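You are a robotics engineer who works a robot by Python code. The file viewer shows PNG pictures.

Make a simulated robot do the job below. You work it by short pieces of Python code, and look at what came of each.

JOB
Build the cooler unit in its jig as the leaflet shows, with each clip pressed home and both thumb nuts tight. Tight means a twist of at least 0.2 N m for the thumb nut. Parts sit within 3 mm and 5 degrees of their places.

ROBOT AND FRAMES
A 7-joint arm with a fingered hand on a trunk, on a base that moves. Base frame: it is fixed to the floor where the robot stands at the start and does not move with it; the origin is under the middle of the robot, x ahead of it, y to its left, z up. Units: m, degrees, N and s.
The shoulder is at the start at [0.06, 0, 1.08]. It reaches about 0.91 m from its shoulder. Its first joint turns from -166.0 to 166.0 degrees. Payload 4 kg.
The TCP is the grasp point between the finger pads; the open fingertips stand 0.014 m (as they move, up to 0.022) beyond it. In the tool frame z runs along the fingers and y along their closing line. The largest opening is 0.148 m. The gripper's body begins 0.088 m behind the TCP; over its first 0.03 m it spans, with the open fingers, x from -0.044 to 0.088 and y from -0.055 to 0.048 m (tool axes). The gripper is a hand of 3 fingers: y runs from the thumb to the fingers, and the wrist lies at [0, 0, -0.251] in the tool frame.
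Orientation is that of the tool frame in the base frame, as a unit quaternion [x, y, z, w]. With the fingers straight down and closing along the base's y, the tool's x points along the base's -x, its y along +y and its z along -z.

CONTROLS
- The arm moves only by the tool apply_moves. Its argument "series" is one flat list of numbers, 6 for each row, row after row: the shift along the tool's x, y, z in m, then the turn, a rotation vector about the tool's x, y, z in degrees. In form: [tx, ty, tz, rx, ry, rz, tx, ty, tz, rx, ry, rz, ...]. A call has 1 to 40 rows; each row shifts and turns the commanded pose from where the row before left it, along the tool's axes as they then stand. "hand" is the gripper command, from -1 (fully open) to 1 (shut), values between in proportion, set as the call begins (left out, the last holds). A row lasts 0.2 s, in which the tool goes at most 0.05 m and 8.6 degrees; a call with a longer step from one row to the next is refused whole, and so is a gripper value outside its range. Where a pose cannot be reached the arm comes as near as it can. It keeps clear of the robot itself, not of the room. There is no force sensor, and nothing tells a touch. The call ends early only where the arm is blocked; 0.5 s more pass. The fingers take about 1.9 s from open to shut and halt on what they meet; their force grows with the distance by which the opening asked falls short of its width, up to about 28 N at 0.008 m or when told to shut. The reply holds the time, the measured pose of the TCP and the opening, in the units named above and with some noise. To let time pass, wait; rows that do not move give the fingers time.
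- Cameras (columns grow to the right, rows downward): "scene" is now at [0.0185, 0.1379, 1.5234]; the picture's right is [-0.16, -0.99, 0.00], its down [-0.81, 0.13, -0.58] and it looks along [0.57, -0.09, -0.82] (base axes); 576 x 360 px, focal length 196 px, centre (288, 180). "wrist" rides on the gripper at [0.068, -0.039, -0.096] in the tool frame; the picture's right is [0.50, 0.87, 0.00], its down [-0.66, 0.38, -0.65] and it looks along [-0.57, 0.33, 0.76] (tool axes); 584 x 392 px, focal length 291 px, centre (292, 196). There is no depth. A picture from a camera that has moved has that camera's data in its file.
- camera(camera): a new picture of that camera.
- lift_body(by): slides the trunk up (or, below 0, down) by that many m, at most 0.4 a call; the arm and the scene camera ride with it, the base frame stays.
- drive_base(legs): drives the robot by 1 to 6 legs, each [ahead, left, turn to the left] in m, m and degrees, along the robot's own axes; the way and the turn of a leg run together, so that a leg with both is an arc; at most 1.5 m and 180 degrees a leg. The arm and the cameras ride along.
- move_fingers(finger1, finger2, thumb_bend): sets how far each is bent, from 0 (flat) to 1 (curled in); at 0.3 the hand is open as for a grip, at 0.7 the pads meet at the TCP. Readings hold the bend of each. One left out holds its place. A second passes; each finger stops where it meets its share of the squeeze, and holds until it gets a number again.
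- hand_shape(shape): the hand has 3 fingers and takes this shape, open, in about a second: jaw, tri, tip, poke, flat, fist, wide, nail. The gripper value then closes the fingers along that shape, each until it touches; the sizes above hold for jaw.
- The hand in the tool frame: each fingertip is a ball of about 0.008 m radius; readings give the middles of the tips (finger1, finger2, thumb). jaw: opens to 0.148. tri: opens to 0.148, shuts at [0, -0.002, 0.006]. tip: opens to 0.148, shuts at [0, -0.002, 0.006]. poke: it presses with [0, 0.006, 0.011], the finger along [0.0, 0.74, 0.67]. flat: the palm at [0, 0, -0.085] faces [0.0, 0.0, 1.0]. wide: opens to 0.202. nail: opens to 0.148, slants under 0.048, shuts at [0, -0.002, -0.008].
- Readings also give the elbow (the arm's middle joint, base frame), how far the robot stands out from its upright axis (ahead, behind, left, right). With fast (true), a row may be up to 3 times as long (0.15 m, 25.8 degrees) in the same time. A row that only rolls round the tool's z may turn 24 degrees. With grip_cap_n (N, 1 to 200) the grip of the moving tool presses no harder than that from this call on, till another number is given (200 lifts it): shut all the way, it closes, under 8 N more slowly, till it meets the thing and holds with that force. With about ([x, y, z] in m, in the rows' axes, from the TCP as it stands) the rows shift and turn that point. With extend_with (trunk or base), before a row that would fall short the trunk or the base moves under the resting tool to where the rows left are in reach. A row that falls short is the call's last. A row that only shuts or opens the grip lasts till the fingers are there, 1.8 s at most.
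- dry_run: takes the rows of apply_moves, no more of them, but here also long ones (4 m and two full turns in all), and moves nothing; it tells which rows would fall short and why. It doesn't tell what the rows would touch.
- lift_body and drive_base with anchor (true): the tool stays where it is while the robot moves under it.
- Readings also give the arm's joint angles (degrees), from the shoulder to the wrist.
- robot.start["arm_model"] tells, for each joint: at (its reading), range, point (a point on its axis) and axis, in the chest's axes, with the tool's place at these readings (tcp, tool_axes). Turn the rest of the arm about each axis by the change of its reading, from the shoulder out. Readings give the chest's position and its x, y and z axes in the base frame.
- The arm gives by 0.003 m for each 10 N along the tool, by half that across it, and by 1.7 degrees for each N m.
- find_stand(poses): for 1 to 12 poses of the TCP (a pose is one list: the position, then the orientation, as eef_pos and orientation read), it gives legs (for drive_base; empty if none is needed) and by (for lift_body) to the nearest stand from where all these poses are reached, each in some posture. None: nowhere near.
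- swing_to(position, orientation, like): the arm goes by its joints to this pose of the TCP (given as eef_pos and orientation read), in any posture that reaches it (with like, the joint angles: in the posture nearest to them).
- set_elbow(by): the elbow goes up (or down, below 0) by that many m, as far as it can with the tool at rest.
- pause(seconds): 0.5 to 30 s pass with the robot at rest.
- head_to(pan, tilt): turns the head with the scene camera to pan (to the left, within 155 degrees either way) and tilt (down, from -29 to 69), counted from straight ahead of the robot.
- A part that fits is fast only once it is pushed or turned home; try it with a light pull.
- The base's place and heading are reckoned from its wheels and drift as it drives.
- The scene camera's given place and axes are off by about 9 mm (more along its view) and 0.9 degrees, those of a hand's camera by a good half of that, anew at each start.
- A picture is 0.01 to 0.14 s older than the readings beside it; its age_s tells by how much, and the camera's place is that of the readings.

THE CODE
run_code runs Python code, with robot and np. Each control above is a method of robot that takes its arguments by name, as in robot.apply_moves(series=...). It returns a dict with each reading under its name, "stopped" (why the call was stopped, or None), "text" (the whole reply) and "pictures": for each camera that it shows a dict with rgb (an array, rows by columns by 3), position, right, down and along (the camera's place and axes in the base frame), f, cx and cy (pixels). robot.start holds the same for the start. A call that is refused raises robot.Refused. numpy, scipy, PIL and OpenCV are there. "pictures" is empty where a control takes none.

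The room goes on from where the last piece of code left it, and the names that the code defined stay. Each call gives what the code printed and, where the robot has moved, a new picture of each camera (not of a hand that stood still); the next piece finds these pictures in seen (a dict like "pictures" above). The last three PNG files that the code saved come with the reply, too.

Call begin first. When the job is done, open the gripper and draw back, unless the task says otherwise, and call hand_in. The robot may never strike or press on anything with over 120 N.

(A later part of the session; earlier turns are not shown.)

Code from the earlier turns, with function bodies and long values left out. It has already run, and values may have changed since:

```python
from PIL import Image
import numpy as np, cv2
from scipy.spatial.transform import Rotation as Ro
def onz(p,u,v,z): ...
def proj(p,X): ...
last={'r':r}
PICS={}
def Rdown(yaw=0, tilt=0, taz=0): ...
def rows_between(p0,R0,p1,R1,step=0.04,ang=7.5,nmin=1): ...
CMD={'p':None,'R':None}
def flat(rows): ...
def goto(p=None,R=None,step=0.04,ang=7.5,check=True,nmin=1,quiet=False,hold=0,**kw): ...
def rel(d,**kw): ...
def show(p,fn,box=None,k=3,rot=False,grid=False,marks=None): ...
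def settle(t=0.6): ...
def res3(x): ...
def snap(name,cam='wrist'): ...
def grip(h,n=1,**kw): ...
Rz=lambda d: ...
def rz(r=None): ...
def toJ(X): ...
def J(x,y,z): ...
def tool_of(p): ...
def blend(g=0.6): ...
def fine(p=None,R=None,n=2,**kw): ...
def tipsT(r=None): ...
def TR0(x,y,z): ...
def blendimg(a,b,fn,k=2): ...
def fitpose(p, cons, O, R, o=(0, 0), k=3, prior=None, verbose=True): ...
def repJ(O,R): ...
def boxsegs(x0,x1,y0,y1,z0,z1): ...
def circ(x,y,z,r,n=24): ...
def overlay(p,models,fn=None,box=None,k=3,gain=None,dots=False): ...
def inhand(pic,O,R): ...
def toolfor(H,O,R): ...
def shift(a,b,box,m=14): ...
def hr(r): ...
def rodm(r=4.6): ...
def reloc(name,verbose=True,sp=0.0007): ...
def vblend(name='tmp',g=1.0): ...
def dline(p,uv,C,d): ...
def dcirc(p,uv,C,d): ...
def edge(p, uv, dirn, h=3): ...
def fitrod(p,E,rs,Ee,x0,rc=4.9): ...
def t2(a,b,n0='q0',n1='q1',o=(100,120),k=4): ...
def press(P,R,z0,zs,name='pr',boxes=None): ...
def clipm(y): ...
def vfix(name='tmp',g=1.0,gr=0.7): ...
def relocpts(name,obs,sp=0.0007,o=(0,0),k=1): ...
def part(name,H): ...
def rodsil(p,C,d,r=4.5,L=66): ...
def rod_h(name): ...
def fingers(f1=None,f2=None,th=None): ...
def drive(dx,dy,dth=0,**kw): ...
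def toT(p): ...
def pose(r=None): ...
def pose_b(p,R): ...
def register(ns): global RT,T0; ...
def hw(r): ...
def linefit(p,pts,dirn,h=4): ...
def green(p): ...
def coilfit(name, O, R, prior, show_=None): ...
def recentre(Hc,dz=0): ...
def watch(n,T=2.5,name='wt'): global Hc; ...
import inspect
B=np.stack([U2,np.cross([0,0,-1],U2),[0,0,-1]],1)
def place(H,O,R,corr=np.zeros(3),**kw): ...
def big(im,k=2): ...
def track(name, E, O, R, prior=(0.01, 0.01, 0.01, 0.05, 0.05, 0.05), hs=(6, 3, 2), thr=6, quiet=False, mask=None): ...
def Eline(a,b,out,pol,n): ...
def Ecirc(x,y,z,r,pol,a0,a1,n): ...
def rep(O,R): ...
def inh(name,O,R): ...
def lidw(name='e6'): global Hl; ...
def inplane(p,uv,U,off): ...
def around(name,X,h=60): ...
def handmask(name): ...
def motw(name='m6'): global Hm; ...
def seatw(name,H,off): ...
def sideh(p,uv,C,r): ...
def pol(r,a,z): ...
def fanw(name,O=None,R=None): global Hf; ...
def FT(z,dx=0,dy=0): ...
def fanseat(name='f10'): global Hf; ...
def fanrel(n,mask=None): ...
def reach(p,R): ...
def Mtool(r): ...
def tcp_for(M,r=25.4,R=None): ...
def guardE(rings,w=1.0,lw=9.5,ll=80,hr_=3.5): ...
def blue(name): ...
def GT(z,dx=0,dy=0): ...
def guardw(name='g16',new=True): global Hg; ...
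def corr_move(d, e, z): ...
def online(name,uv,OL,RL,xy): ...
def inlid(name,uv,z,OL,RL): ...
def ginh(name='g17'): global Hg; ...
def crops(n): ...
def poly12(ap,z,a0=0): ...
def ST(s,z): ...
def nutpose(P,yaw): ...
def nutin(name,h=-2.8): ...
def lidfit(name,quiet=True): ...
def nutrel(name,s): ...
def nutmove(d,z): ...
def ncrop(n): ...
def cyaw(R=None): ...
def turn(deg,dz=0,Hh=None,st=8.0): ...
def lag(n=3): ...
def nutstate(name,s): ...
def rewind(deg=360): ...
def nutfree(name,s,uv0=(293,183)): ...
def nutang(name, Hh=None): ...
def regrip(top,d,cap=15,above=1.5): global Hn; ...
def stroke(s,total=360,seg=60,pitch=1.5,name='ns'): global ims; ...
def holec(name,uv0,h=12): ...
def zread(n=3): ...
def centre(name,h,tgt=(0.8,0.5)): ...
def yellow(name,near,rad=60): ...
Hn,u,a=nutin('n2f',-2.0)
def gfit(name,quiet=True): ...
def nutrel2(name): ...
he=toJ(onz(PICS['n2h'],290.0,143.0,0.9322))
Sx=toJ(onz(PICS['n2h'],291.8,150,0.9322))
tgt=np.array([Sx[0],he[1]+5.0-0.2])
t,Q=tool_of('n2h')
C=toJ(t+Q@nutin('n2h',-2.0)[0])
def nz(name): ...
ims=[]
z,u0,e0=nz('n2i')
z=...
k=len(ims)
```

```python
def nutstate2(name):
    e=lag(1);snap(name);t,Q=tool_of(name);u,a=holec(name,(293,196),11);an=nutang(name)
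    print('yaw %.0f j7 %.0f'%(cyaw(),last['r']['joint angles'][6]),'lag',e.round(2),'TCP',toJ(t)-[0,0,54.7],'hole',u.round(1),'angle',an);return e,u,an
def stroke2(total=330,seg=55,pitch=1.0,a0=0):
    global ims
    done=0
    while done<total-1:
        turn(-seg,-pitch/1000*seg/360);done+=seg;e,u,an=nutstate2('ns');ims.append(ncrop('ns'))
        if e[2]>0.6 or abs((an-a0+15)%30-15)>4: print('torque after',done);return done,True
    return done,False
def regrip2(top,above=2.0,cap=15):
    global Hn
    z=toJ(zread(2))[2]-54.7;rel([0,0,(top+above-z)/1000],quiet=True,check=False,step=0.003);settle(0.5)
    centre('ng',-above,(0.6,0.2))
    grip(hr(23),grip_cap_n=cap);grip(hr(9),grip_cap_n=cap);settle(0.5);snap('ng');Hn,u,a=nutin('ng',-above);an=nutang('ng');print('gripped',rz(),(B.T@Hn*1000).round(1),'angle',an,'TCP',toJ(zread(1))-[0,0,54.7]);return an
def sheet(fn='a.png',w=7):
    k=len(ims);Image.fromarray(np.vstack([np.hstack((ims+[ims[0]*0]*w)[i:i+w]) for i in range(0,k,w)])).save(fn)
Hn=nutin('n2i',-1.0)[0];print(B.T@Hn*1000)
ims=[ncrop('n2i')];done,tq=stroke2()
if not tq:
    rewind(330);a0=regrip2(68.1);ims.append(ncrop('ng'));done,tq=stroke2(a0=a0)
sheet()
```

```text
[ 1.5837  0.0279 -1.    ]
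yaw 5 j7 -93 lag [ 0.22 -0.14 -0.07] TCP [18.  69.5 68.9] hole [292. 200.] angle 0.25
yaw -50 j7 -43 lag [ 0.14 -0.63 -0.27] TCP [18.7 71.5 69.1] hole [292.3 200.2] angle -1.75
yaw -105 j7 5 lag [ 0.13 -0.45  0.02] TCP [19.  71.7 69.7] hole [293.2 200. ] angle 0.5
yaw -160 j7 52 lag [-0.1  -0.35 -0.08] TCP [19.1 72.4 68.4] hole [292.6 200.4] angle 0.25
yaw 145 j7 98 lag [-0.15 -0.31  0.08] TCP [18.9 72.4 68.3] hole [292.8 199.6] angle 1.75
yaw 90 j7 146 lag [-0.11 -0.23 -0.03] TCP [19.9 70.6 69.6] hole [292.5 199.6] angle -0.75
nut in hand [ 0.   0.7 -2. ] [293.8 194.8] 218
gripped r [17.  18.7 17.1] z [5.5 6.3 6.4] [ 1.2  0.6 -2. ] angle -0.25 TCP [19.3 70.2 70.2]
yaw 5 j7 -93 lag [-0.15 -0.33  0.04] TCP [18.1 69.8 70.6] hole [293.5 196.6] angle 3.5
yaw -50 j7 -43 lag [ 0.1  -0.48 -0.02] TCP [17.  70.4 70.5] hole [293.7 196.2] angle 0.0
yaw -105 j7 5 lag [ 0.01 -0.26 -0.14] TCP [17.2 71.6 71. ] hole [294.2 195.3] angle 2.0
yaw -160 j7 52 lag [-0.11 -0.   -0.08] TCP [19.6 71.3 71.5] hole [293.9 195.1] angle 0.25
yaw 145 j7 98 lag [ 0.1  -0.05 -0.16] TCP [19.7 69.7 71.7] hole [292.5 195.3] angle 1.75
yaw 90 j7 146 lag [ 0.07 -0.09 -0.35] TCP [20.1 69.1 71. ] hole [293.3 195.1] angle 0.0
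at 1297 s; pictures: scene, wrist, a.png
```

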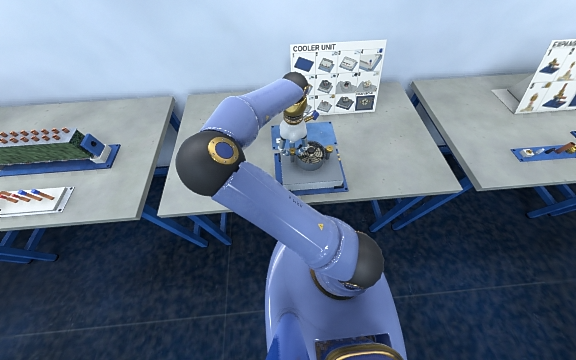

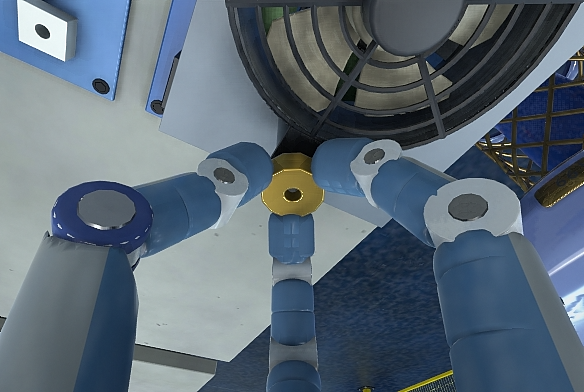

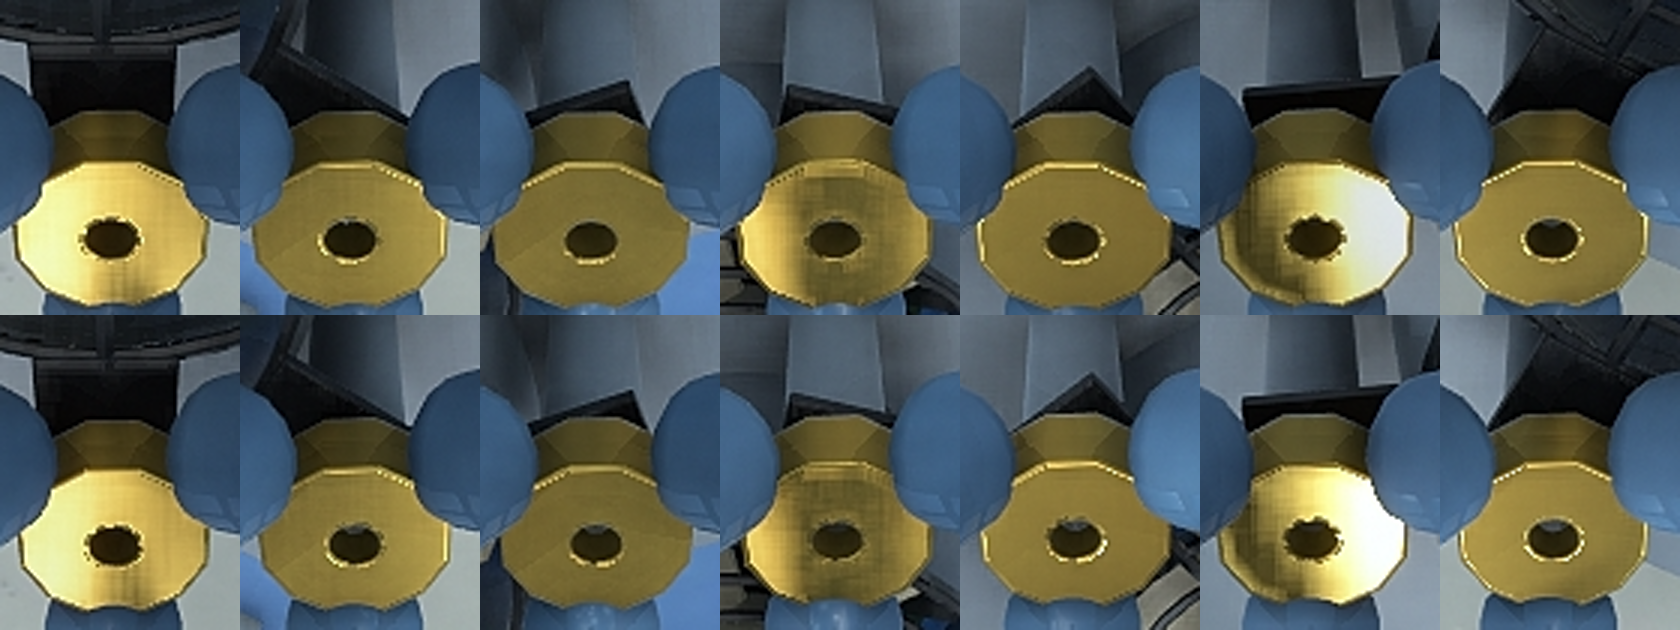

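```python
def stroke2(total=330,seg=55,pitch=1.0,a0=0,z0=None):
    global ims
    done=0;zerr=0
    while done<total-1:
        turn(-seg,-pitch/1000*seg/360-0.4*zerr/1000);done+=seg;e,u,an=nutstate2('ns');ims.append(ncrop('ns'))
        if z0: zerr=np.clip(toJ(tool_of('ns')[0])[2]-54.7-(z0-pitch*done/360),-1.5,1.5)
        if e[2]>0.6 or abs((an-a0+15)%30-15)>4.5: print('torque after',done);return done,True
    return done,False
ims=[]
rewind(330);a0=regrip2(67.2,1.8);ims.append(ncrop('ng'));done,tq=stroke2(a0=a0,z0=69.0)
if not tq:
    rewind(330);a0=regrip2(66.3,1.8);ims.append(ncrop('ng'));done,tq=stroke2(a0=a0,z0=68.1)
sheet()
```

```text
nut in hand [-0.4  0.6 -1.8] [293.5 194.3] 199
gripped r [18.  18.5 17. ] z [3.8 5.7 4.3] [ 1.   0.2 -1.8] angle -0.25 TCP [18.5 68.1 70.4]
yaw 5 j7 -93 lag [-0.02 -0.23 -0.07] TCP [17.9 68.7 70.1] hole [292.7 196.7] angle 0.75
yaw -50 j7 -43 lag [-0.09 -0.35 -0.38] TCP [18.8 69.9 70.1] hole [292.7 197.2] angle -0.25
yaw -105 j7 5 lag [ 0.23 -0.4  -0.55] TCP [18.  70.6 69.4] hole [293.4 197.1] angle 0.25
yaw -160 j7 51 lag [ 0.01 -0.23 -0.81] TCP [20.  70.2 68.4] hole [292.5 197. ] angle 1.75
yaw 145 j7 98 lag [ 0.06 -0.41 -0.5 ] TCP [19.9 70.5 68.1] hole [293.9 196.2] angle -6.0
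torque after 275
at 1323 s; pictures: scene, wrist, a.png
```

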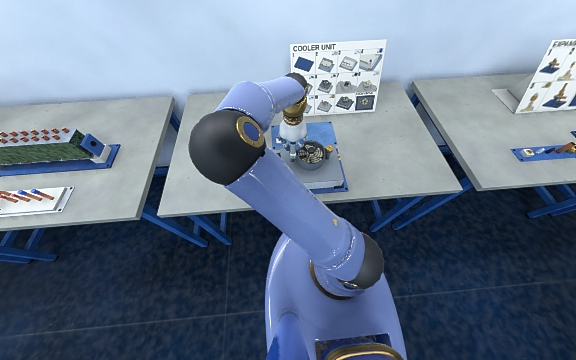

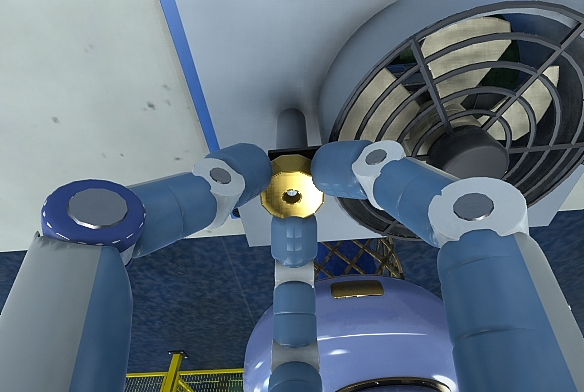

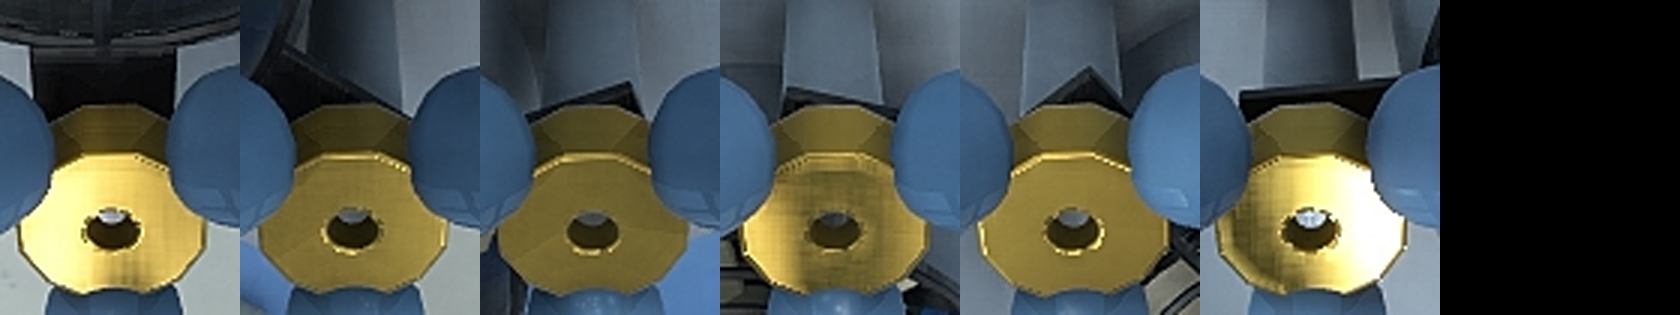

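```python
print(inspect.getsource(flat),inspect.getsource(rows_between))
ims=[];done,tq=stroke2(total=55,a0=0,z0=68.2);sheet()
```

```text
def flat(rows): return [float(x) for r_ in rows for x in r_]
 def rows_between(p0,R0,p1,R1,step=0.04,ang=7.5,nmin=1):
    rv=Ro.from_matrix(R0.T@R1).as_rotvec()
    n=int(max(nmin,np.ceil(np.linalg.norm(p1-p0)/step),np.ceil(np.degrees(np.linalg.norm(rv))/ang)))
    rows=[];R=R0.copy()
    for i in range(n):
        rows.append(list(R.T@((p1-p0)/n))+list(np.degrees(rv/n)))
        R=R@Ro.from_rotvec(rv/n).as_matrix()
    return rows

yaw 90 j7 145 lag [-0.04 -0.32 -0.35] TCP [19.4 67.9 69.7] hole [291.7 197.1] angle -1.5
at 1325 s; pictures: scene, wrist, a.png
```

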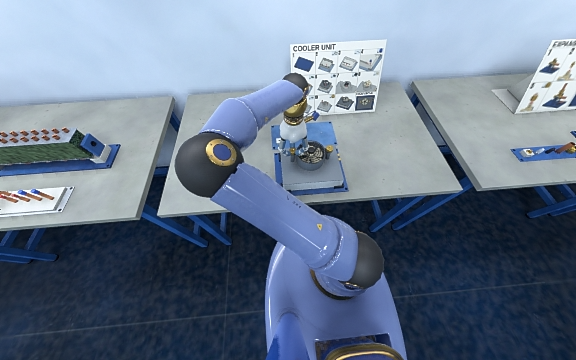

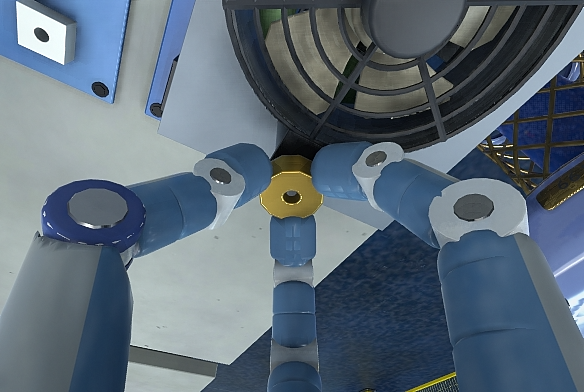

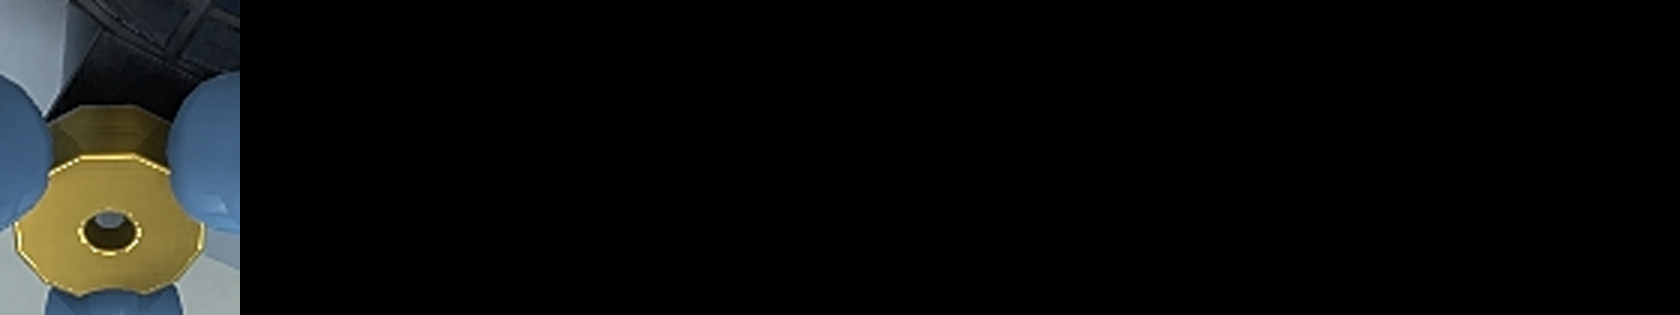

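```python
def stroke2(total=330,seg=55,pitch=1.0,a0=0,z0=None):
    global ims
    done=0;zerr=0;bad=0
    while done<total-1:
        turn(-seg,-pitch/1000*seg/360-0.4*zerr/1000);done+=seg;e,u,an=nutstate2('ns');ims.append(ncrop('ns'))
        if z0: zerr=np.clip(toJ(tool_of('ns')[0])[2]-54.7-(z0-pitch*done/360),-1.5,1.5)
        sl=(an-a0+15)%30-15
        if e[2]>0.6 or sl>4.5 or sl<-8: print('torque after',done);return done,True
    return done,False
ims=[]
rewind(330);a0=regrip2(66.3,1.8);ims.append(ncrop('ng'));done,tq=stroke2(a0=a0,z0=68.1)
sheet()
```

```text
nut in hand [ 0.8  0.6 -1.8] [293.5 196.6] 216
gripped r [17.4 18.8 16.3] z [6.  5.5 5.9] [ 1.4  0.6 -1.8] angle 1.75 TCP [18.4 69.7 67. ]
yaw 5 j7 -93 lag [-0.24 -0.09 -0.43] TCP [18.7 68.2 67.2] hole [292.7 198.8] angle 0.75
yaw -50 j7 -44 lag [ 0.01 -0.41 -0.38] TCP [17.9 68.9 67.1] hole [293.4 199.2] angle -0.5
yaw -105 j7 4 lag [ 0.07 -0.36 -0.63] TCP [16.9 71.2 67.1] hole [294.4 199.1] angle 1.5
yaw -160 j7 52 lag [-0.22 -0.35 -0.66] TCP [18.6 71.5 67.1] hole [294.9 198.3] angle 3.25
yaw 145 j7 98 lag [ 0.06 -0.41 -0.5 ] TCP [19.1 72.2 66.7] hole [293.9 197.6] angle 2.0
yaw 90 j7 146 lag [ 0.21 -0.27 -0.51] TCP [19.5 70.5 66.6] hole [293.6 198.5] angle -1.0
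at 1352 s; pictures: scene, wrist, a.png
```

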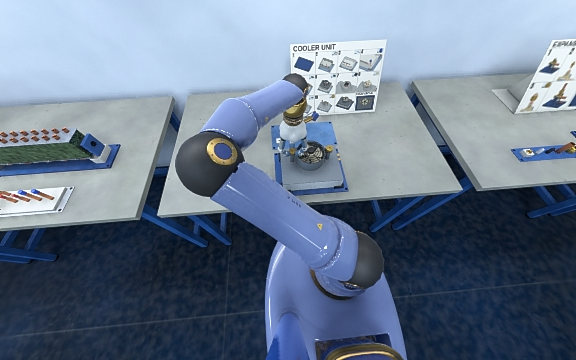

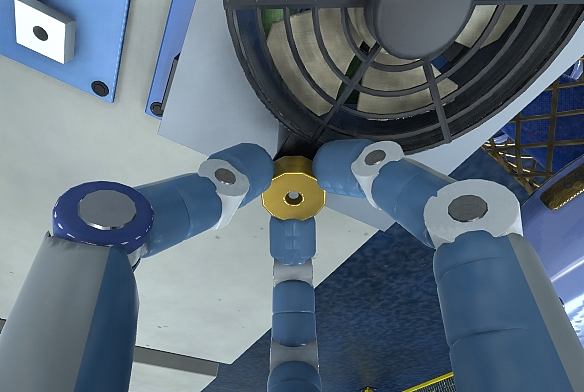

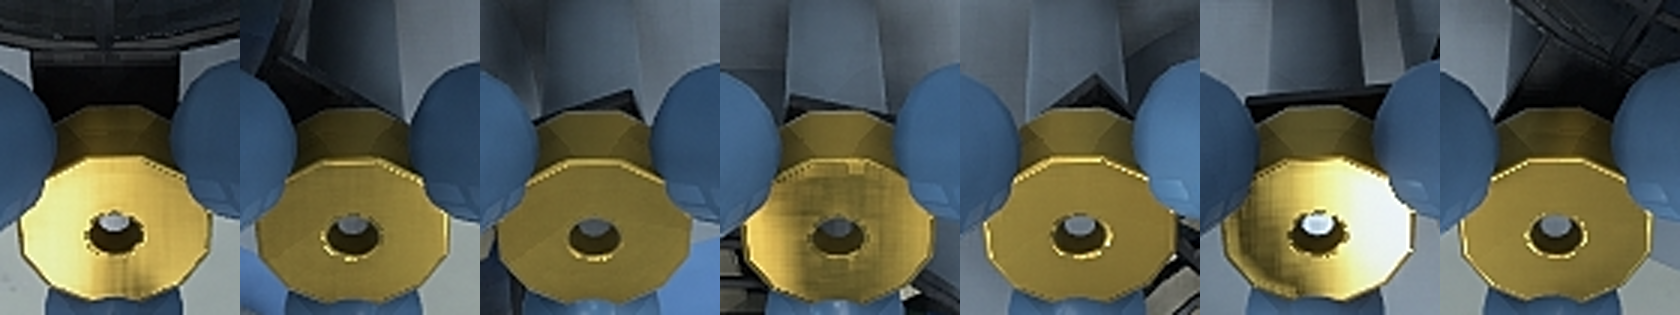

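```python
ims=[]
rewind(330);a0=regrip2(65.2,1.3,cap=17);ims.append(ncrop('ng'));eb=lag(2);print('base lag',eb.round(2))
tot=0;ap=a0
for i in range(14):
    turn(-20);tot+=20;e,u,an=nutstate2('ns');ims.append(ncrop('ns'));sl=(an-a0+10)%30-10
    if sl>5: print('slips after',tot);break
sheet()
```

```text
nut in hand [ 0.9  1.  -1.3] [294.6 197.7] 215
gripped r [17.4 18.6 17.8] z [6.2 5.8 6. ] [ 1.3  0.2 -1.3] angle 0.25 TCP [19.2 69.7 66.1]
base lag [-0.17 -0.19 -0.58]
yaw 40 j7 -125 lag [-0.06 -0.25 -0.7 ] TCP [18.7 69.7 66.1] hole [293.5 199.4] angle 0.5
yaw 20 j7 -107 lag [-0.11 -0.   -0.3 ] TCP [18.  70.  66.1] hole [292.5 198.4] angle 0.0
yaw -0 j7 -88 lag [ 0.07 -0.36 -0.54] TCP [17.2 69.5 65.8] hole [291.7 199.7] angle 0.0
yaw -20 j7 -70 lag [-0.1  -0.33 -0.85] TCP [18.  69.9 66.4] hole [291.9 199.7] angle 0.0
yaw -40 j7 -52 lag [ 0.25 -0.52 -0.9 ] TCP [17.5 70.  66.2] hole [292.6 199.3] angle 0.25
yaw -60 j7 -35 lag [ 0.18 -0.14 -0.9 ] TCP [17.2 70.6 66.3] hole [293.1 199.5] angle 0.5
yaw -80 j7 -17 lag [-0.25 -0.23 -0.72] TCP [17.9 71.2 64.6] hole [293.4 199.6] angle 4.5
yaw -100 j7 0 lag [-0.01 -0.41 -0.36] TCP [16.9 70.8 65.6] hole [294.1 199. ] angle 6.0
slips after 160
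at 1379 s; pictures: scene, wrist, a.png
```

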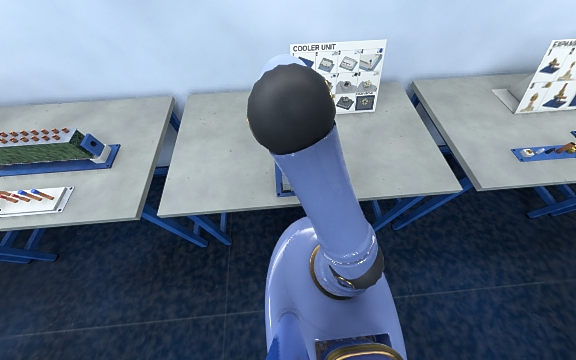

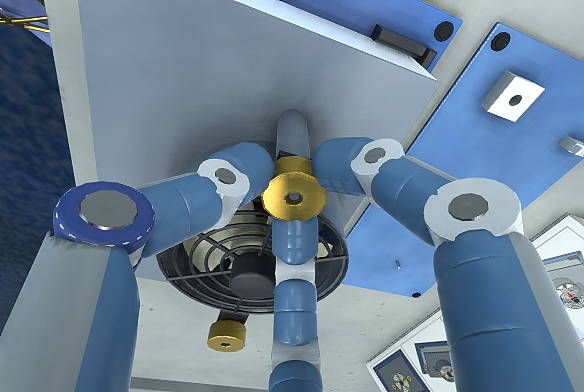

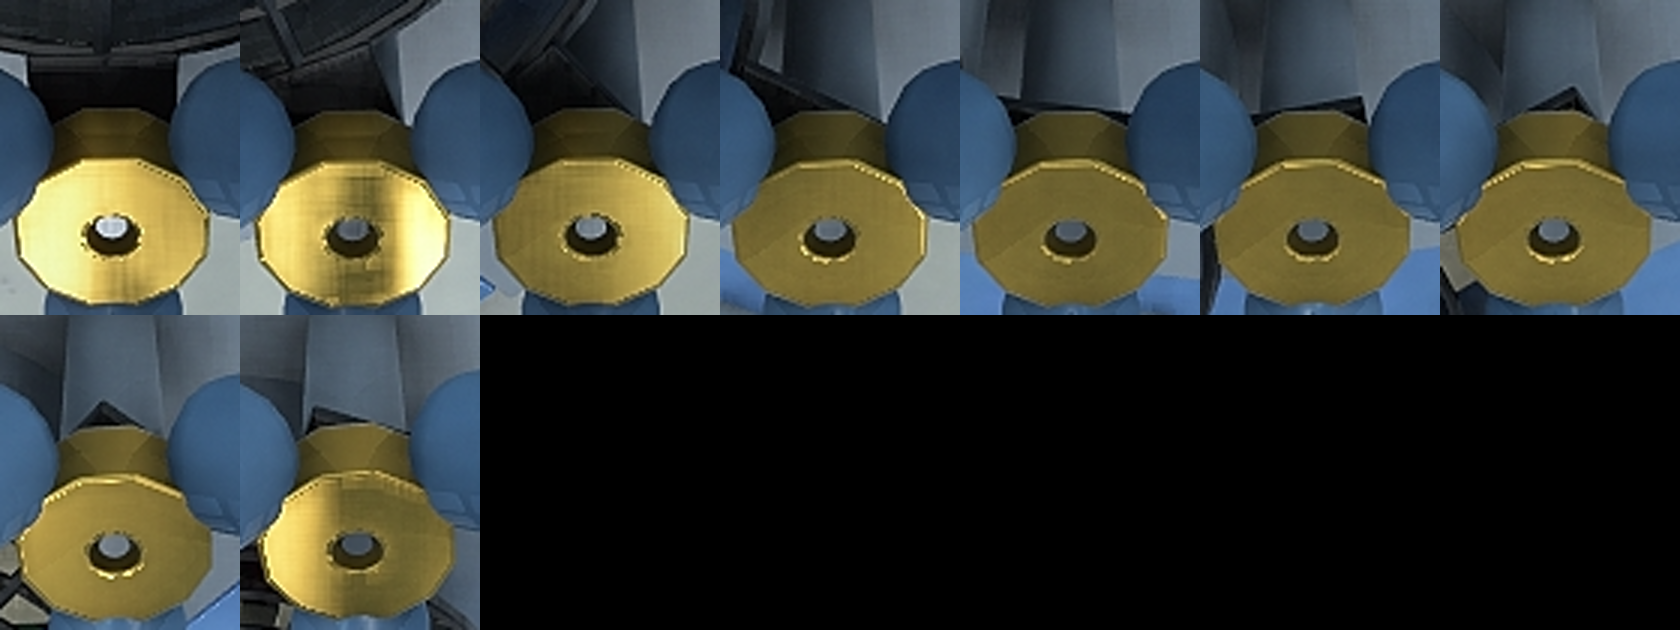

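```python
ims=[ncrop('ns')];ap=6.0;past=34.0;u0=u.copy()
for i in range(9):
    turn(-10);e,u,an=nutstate2('ns');ims.append(ncrop('ns'));sl=(an-ap+10)%30-10;ap=an;past+=10-sl;print('    nut turned',10-sl,'past seat',past,rz())
    tz=np.array(last['r']['fingertips'])[:,2]
    if tz.min()<0.002 or np.abs(u-u0).max()>5: print('riding');break
    if 10-sl<1.5: print('stalled');break
e1=lag(3);print('loaded',e1.round(2))
grip(hr(27),grip_cap_n=17);e2=lag(3);print('free',e2.round(2),'torque about %.2f Nm'%((e1[2]-e2[2])/1.7));snap('n2s');a=nutang('n2s');print('angle',a,'nut azimuth mod 30',(cyaw()+e2[2]+a)%30);ims.append(ncrop('n2s'));sheet()
```

```text
yaw -110 j7 8 lag [-0.15 -0.46 -0.25] TCP [17.6 71.2 66. ] hole [294.7 198.8] angle 6.75
    nut turned 9.25 past seat 43.25 r [18.7 18.1 16.5] z [6.2 5.3 4.2]
yaw -120 j7 17 lag [-0.17 -0.19 -0.42] TCP [18.4 72.  66.4] hole [293.4 198.6] angle 5.5
    nut turned 11.25 past seat 54.5 r [17.4 18.1 16.9] z [5.9 4.2 6.3]
yaw -130 j7 26 lag [ 0.07 -0.22 -0.22] TCP [18.7 72.3 65.9] hole [293.5 198.3] angle 7.0
    nut turned 8.5 past seat 63.0 r [17.4 18.7 16.9] z [5.9 4.6 6.3]
yaw -140 j7 33 lag [ 0.05 -0.22 -0.29] TCP [18.1 72.1 65.7] hole [293.2 198.4] angle 7.75
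    nut turned 9.25 past seat 72.25 r [17.4 19.  16.9] z [5.9 4.5 6.3]
yaw -150 j7 42 lag [ 0.01 -0.11 -0.29] TCP [18.6 72.2 65.6] hole [293.9 199. ] angle 9.0
    nut turned 8.75 past seat 81.0 r [17.4 19.  16.9] z [5.9 4.5 6.3]
yaw -160 j7 51 lag [ 0.   -0.11 -0.19] TCP [18.8 72.2 65.7] hole [294.2 198.5] angle 10.5
    nut turned 8.5 past seat 89.5 r [18.4 17.8 16.9] z [6.3 5.  6.3]
yaw -170 j7 58 lag [-0.01 -0.11 -0.29] TCP [18.4 71.7 66.5] hole [293.1 198.3] angle 13.5
    nut turned 7.0 past seat 96.5 r [18.5 17.8 16.9] z [5.9 5.  6.3]
yaw 180 j7 68 lag [ 0.31 -0.27 -0.65] TCP [23.  76.7 68.1] hole [280.6 186.7] angle 10.75
    nut turned 12.75 past seat 109.25 r [16.6 14.  11. ] z [ 5.1 -1.8  2.5]
riding
loaded [ 0.31 -0.27 -0.65]
free [ 0.08 -0.24 -0.52] torque about -0.08 Nm
angle -5.75 nut azimuth mod 30 23.729842585747804
at 1394 s; pictures: scene, wrist, a.png
```

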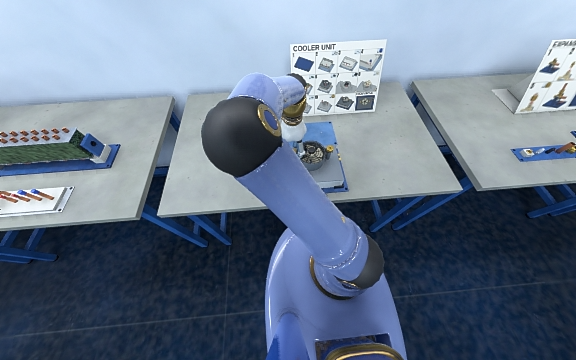

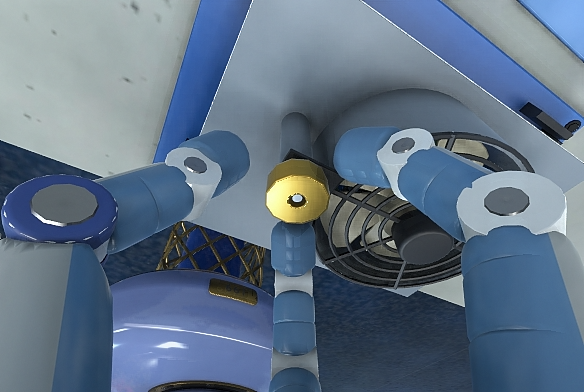

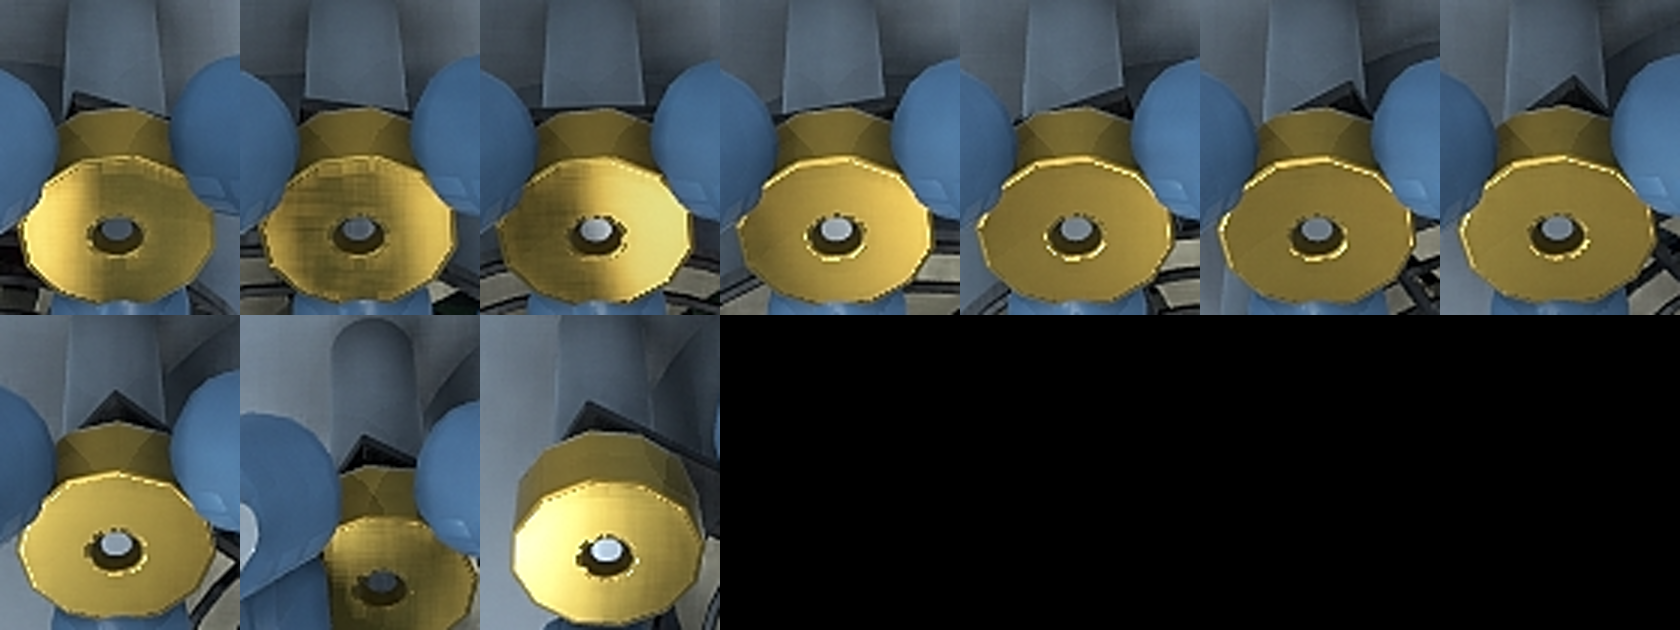

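```python
def torque_test(yaw,ztcp,top=65.0,steps=8,st=4,goal=0.75,rc=14.5):
    global Hn,ims
    rel([0,0,0.006],quiet=True,check=False,step=0.003)
    dy=(yaw-cyaw()+180)%360-180
    goto(CMD['p'],Rz(dy)@CMD['R'],quiet=True,check=False)
    for it in range(2):
        z=toJ(zread(3))[2]-54.7;print('z',round(z,1));rel([0,0,(ztcp+(2.5 if it==0 else 0)-z)/1000],quiet=True,check=False,step=0.002);settle(0.5)
        centre('tt',top-ztcp-(2.5 if it==0 else 0),(0.8,0.3))
    z=toJ(zread(2))[2]-54.7;e0=lag(2);snap('tt0');a0=nutang('tt0',(z-top+0.5)/1000);az0=cyaw()+e0[2]+a0;print('free: z %.1f'%z,e0.round(2),'angle',a0,'nut azimuth %.1f'%(az0%30));ims=[ncrop('tt0')]
    grip(hr(23),grip_cap_n=200);grip(hr(rc),grip_cap_n=200);settle(0.5);snap('ng');Hn,u0,a=nutin('ng',top-z);ap=nutang('ng',(z-top+0.5)/1000);print('gripped',rz(),(B.T@Hn*1000).round(1),ap,lag(1).round(2));ims.append(ncrop('ng'))
    tot=0
    for i in range(steps):
        turn(-st);e,u,an=nutstate2('ns');ims.append(ncrop('ns'));an=nutang('ns',(z-top+0.5)/1000);sl=(an-ap+10)%30-10;ap=an;tot+=st-sl;print('    dlag %.2f'%(e[2]-e0[2]),'nut turned',st-sl,'total',tot,rz())
        tz=np.array(last['r']['fingertips'])[:,2]
        if tz.min()<0.001 or np.abs(u-u0).max()>5: print('riding');break
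        if e[2]-e0[2]>goal: break
    e1=lag(3);snap('ttL');grip(hr(27));e2=lag(3);snap('ttF');a=nutang('ttF',(z-top+0.5)/1000);ims.append(ncrop('ttF'));sheet(w=6)
    print('loaded',e1.round(2),'free',e2.round(2),'twist about %.2f Nm'%((e1[2]-e2[2])/1.7),'nut azimuth %.1f -> %.1f'%(az0%30,(cyaw()+e2[2]+a)%30))
goto(CMD['p']+[0,0,0.002],Rdown(-120),quiet=True,check=False)
torque_test(-44,64.3)
```

```text
z 74.5
nut in hand [-0.  -3.8 -1.8] [282.2 195.1] 176
z 66.3
nut in hand [0.6 0.9 0.7] [294.4 200.5] 174
free: z 65.2 [ 0.1  -0.06 -0.65] angle 8.75 nut azimuth 24.1
gripped r [16.9 18.2 17.2] z [3.4 3.2 1.9] [ 2.2  0.5 -0.2] 8.5 [ 0.3  -0.17 -0.43]
yaw -48 j7 -46 lag [ 0.29 -0.18 -0.46] TCP [18.3 69.  64.4] hole [293.4 201.5] angle 12.5
    dlag 0.19 nut turned 0.0 total 0.0 r [17.4 18.2 16.9] z [2.8 3.2 2.3]
yaw -52 j7 -43 lag [ 0.22 -0.29 -0.3 ] TCP [17.9 69.8 64.2] hole [292.2 202.8] angle -12.75
    dlag 0.35 nut turned -1.0 total -1.0 r [17.4 18.4 16.9] z [2.8 2.9 2.3]
yaw -56 j7 -39 lag [ 0.21 -0.29 -0.18] TCP [18.2 69.3 63.7] hole [294.8 204.7] angle -11.25
    dlag 0.47 nut turned 3.0 total 2.0 r [17.9 18.1 15.4] z [2.5 2.9 2.2]
yaw -60 j7 -36 lag [ 0.29 -0.37  0.02] TCP [17.4 69.4 64.5] hole [296.8 204.1] angle -7.0
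    dlag 0.67 nut turned -0.5 total 1.5 r [17.9 18.6 14.9] z [2.5 4.  1.6]
yaw -64 j7 -32 lag [-0.03 -0.57 -1.01] TCP [19.1 63.2 67.5] hole [289.7 202.8] angle -11.0
    dlag -0.36 nut turned -14.5 total -13.0 r [10.9 13.1 13.1] z [-3.1  2.5  5.5]
riding
loaded [ 0.11 -0.59 -0.96] free [ 0.19 -0.31 -0.65] twist about -0.18 Nm nut azimuth 24.1 -> 25.9
at 1424 s; pictures: scene, wrist, a.png
```

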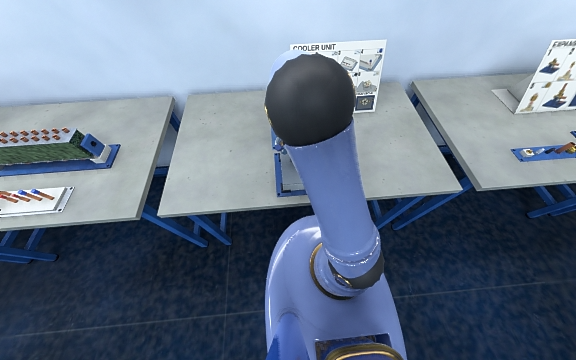

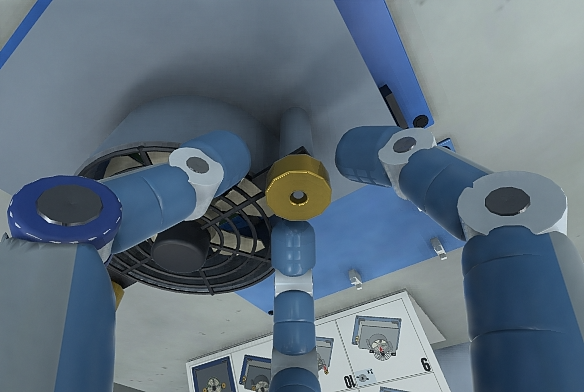

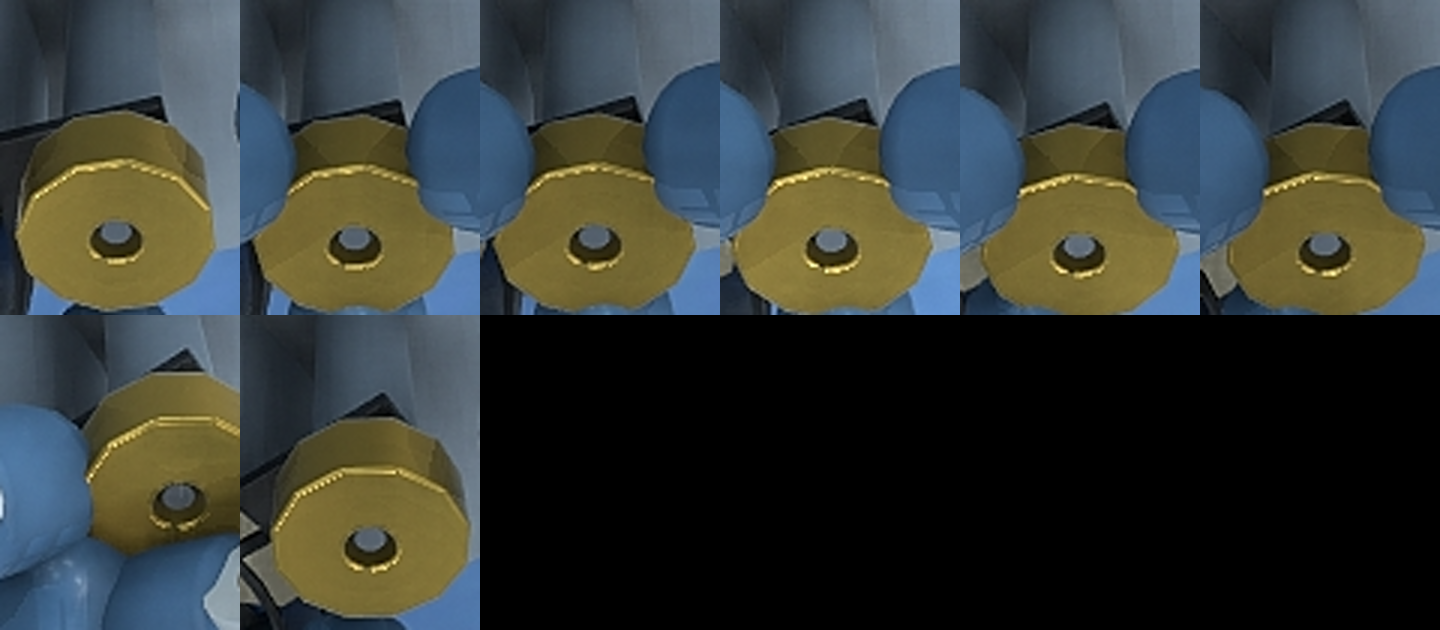

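```python
torque_test(-44,64.0,steps=3,st=5,goal=0.8)
```

```text
z 71.0
nut in hand [ 1.8  2.  -1.5] [297.2 199. ] 169
z 65.2
nut in hand [-0.2  0.1  1. ] [292.4 199.5] 174
free: z 64.6 [ 0.04 -0.16 -0.79] angle 10.25 nut azimuth 25.5
gripped r [16.8 18.3 18.1] z [2.7 2.5 3.5] [1.3 0.1 0.4] 11.5 [ 0.18 -0.37 -0.54]
yaw -49 j7 -46 lag [ 0.07 -0.32 -0.18] TCP [17.6 71.2 64.1] hole [291. 202.] angle -13.0
    dlag 0.61 nut turned -0.25 total -0.25 r [16.9 18.3 18.1] z [3.1 2.5 3.5]
yaw -54 j7 -41 lag [ 0.12 -0.22 -0.51] TCP [19.2 70.5 63.4] hole [289.6 201.5] angle -9.5
    dlag 0.28 nut turned 1.25 total 1.0 r [15.7 18.8 18.1] z [2.7 3.4 3.5]
yaw -59 j7 -37 lag [ 0.14 -0.39 -0.15] TCP [19.1 70.  65.4] hole [289.6 199.2] angle -6.0
    dlag 0.64 nut turned 1.5 total 2.5 r [16.1 17.4 18.1] z [2.6 2.2 3.5]
loaded [ 0.06 -0.43 -0.41] free [ 0.04 -0.32 -0.52] twist about 0.06 Nm nut azimuth 25.5 -> 24.7
at 1448 s; pictures: scene, wrist, a.png
```

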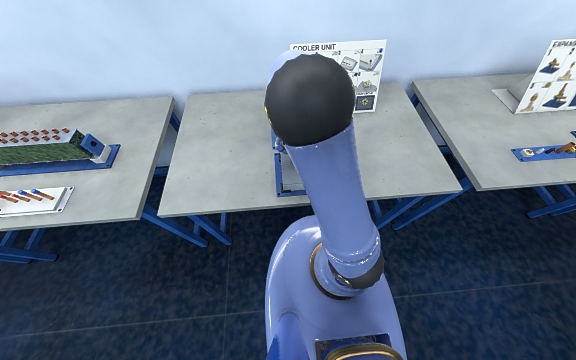

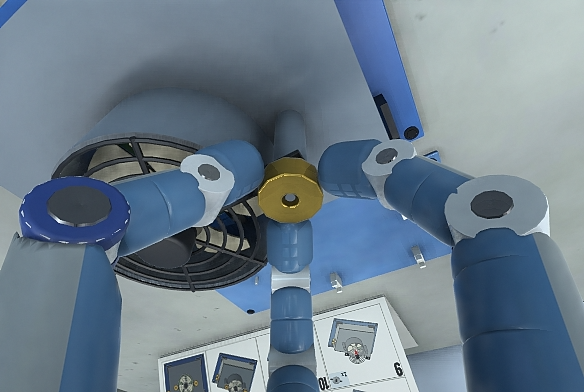

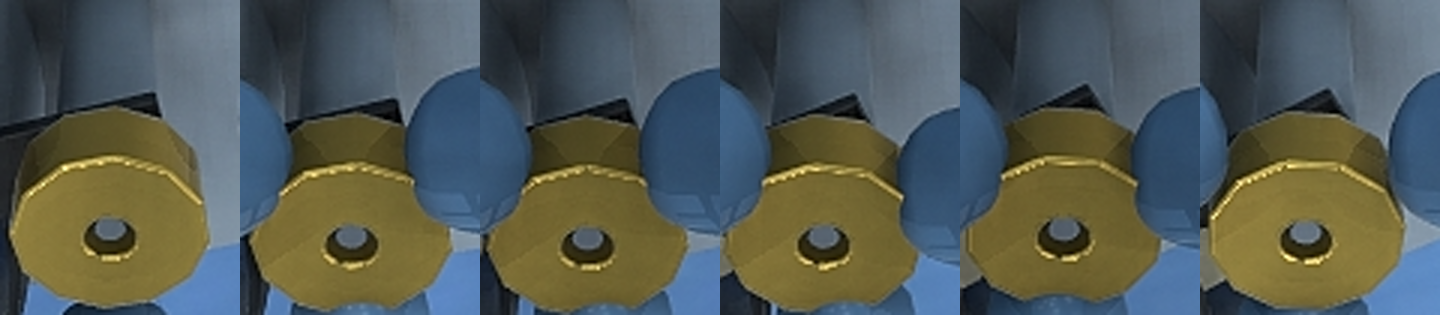

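```python
print(rz())
def torque_test(yaw,ztcp,top=65.0,seq=(9,4,3,2),rc=13):
    global Hn,ims
    grip(hr(28),grip_cap_n=15);settle(0.5)
    rel([0,0,0.006],quiet=True,check=False,step=0.003)
    dy=(yaw-cyaw()+180)%360-180
    goto(CMD['p'],Rz(dy)@CMD['R'],quiet=True,check=False)
    for it in range(2):
        z=toJ(zread(3))[2]-54.7;rel([0,0,(ztcp+(2.5 if it==0 else 0)-z)/1000],quiet=True,check=False,step=0.002);settle(0.5)
        centre('tt',top-ztcp-(2.5 if it==0 else 0),(0.6,0.3))
    z=toJ(zread(2))[2]-54.7;e0=lag(2);snap('tt0');hh=(z-top+0.5)/1000;a0=nutang('tt0',hh);az0=cyaw()+e0[2]+a0;print('free: z %.1f'%z,e0.round(2),'angle',a0,'nut azimuth %.1f'%(az0%30),rz());ims=[ncrop('tt0')]
    grip(hr(23),grip_cap_n=200);grip(hr(rc),grip_cap_n=200);settle(0.5);snap('ng');Hn,u0,a=nutin('ng',top-z+0.7);ap=nutang('ng',hh);print('gripped',rz(),(B.T@Hn*1000).round(1),ap,lag(1).round(2));ims.append(ncrop('ng'))
    tot=0
    for st in seq:
        turn(-st);ei=np.degrees(Ro.from_matrix(pose()[1]@CMD['R'].T).as_rotvec());e,u,an=nutstate2('ns');ims.append(ncrop('ns'));an=nutang('ns',hh);sl=(an-ap+10)%30-10;ap=an;tot+=st-sl;print('    dlag at once %.2f, later %.2f'%(ei[2]-e0[2],e[2]-e0[2]),'nut turned',st-sl,'total',tot,rz())
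        tz=np.array(last['r']['fingertips'])[:,2]
        if tz.min()<0.001 or np.abs(u-u0).max()>4.5: print('riding');break
    e1=e;grip(hr(28),grip_cap_n=15);e2=lag(3);snap('ttF');a=nutang('ttF',hh);ims.append(ncrop('ttF'));sheet(w=7);print(rz())
    print('loaded',e1.round(2),'free',e2.round(2),'twist about %.2f Nm'%((e1[2]-e2[2])/1.7),'nut azimuth %.1f -> %.1f'%(az0%30,(cyaw()+e2[2]+a)%30));return (cyaw()+e2[2]+a)%30
az2=torque_test(-66,65.3)
```

```text
r [19.2 21.5 21.2] z [3.3 3.5 4.2]
nut in hand [ 2.1 -1.1 -2.8] [289.4 197.5] 169
nut in hand [ 0.8  1.2 -0.3] [295.1 199.1] 178
free: z 65.3 [ 0.02 -0.32 -0.65] angle 2.5 nut azimuth 25.9 r [28.  28.5 28.6] z [6.2 6.1 5.4]
gripped r [16.6 17.  17.1] z [7.  5.7 5.3] [ 0.5 -0.   0.4] 2.5 [ 0.04 -0.48 -0.55]
yaw -75 j7 -22 lag [-0.25 -0.57  0.04] TCP [19.3 70.4 65. ] hole [292.8 199.3] angle 10.0
    dlag at once 0.44, later 0.69 nut turned 1.25 total 1.25 r [17.6 17.6 17.1] z [5.8 6.6 5.3]
yaw -79 j7 -18 lag [-0.28 -0.88  0.19] TCP [18.3 72.  66. ] hole [291.4 201.5] angle 12.75
    dlag at once 0.84, later 0.84 nut turned 1.0 total 2.25 r [15.7 18.9 17.1] z [5.4 6.9 5.3]
yaw -82 j7 -17 lag [-0.13 -0.72  0.3 ] TCP [19.7 72.1 65.1] hole [288.1 203.7] angle -13.5
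    dlag at once 0.76, later 0.95 nut turned -0.25 total 2.0 r [14.4 19.8 17.1] z [4.6 5.8 5.3]
yaw -84 j7 -15 lag [ 0.36 -0.6  -0.12] TCP [20.7 71.9 64.4] hole [285.7 199. ] angle -12.25
    dlag at once 0.79, later 0.53 nut turned 0.75 total 2.75 r [14.6 17.3 18.4] z [-3.1  6.1  6.3]
riding
r [27.4 27.8 27.8] z [5.  6.5 6. ]
loaded [ 0.36 -0.6  -0.12] free [ 0.13 -0.34 -0.69] twist about 0.34 Nm nut azimuth 25.9 -> 25.1
at 1471 s; pictures: scene, wrist, a.png
```

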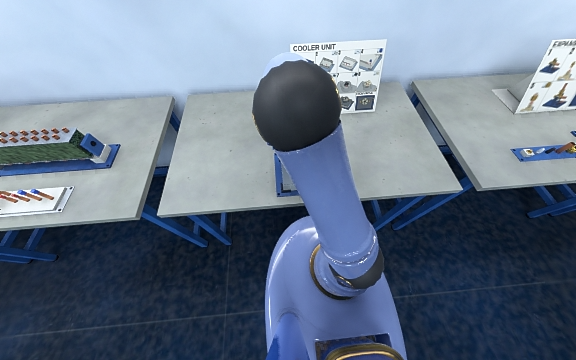

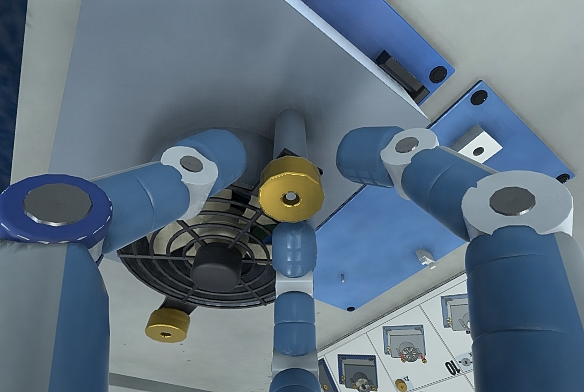

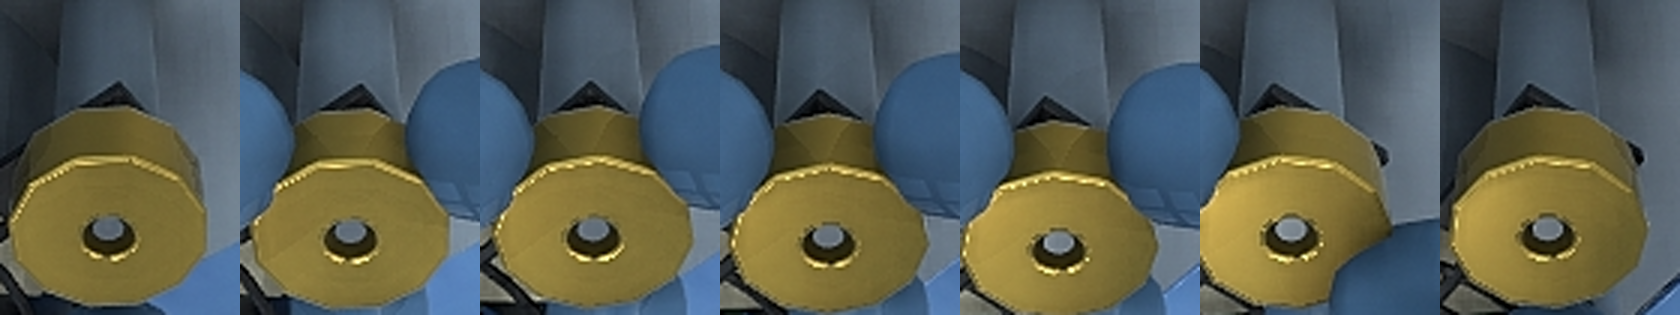

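```python
rel([0,0,0.04],step=0.008,quiet=True,check=False);grip(hr(30),grip_cap_n=15)
p,R=pose();off=p-CMD['p'];print(off*1000)
goto(J(20.4,-69.8,54.7+105)-off,Rdown(-8),step=0.02,quiet=True)
p=zread(2);goto(CMD['p']+(J(20.4,-69.8,54.7+80)-p),step=0.006,quiet=True);settle(0.6);snap('n1u')
u,a=holec('n1u',proj(PICS['n1u'],J(20.4,-69.8,54.7+64.5)),11);X=onz(PICS['n1u'],*u,J(0,0,54.7+64.5)[2]);t,Q=tool_of('n1u');print(u,a,toJ(X),toJ(t))
rel(np.r_[(X-t)[:2],-0.011],step=0.004,quiet=True,check=False)
az1=torque_test(-8,65.3,seq=(8,4))
```

```text
[ 0.2558 -1.8717  2.7797]
[294.3981 171.0096] 157 [ 18.9 -70.3 119.2] [ 20.5 -70.8 135.6]
nut in hand [ 0.3  0.1 -2.8] [292.4 194.1] 183
nut in hand [-1.   0.1 -0.3] [292.2 195.7] 177
free: z 65.8 [ 0.08 -0.19 -0.7 ] angle 3.75 nut azimuth 25.0 r [27.4 27.4 28.4] z [6.1 5.7 5.7]
gripped r [17.1 17.7 16.5] z [4.9 4.2 4.5] [ 1.8  0.5 -0.1] 3.75 [ 0.07 -0.25 -0.7 ]
yaw -16 j7 -97 lag [-0.14 -0.08 -0.15] TCP [ 18.9 -71.6  64.5] hole [294.1 200.9] angle 11.75
    dlag at once 0.43, later 0.55 nut turned 0.25 total 0.25 r [17.3 18.5 16.5] z [4.7 5.2 4.5]
yaw -20 j7 -93 lag [-0.18 -0.18 -0.4 ] TCP [ 17.4 -71.   63.9] hole [292.2 202.6] angle -14.75
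    dlag at once 0.42, later 0.30 nut turned 0.25 total 0.5 r [15.8 19.2 16.5] z [5.7 4.8 4.5]
r [27.5 29.2 27.8] z [6.4 6.4 5.5]
loaded [-0.18 -0.18 -0.4 ] free [-0.11  0.03 -0.63] twist about 0.13 Nm nut azimuth 25.0 -> 23.9
at 1501 s; pictures: scene, wrist, a.png
```

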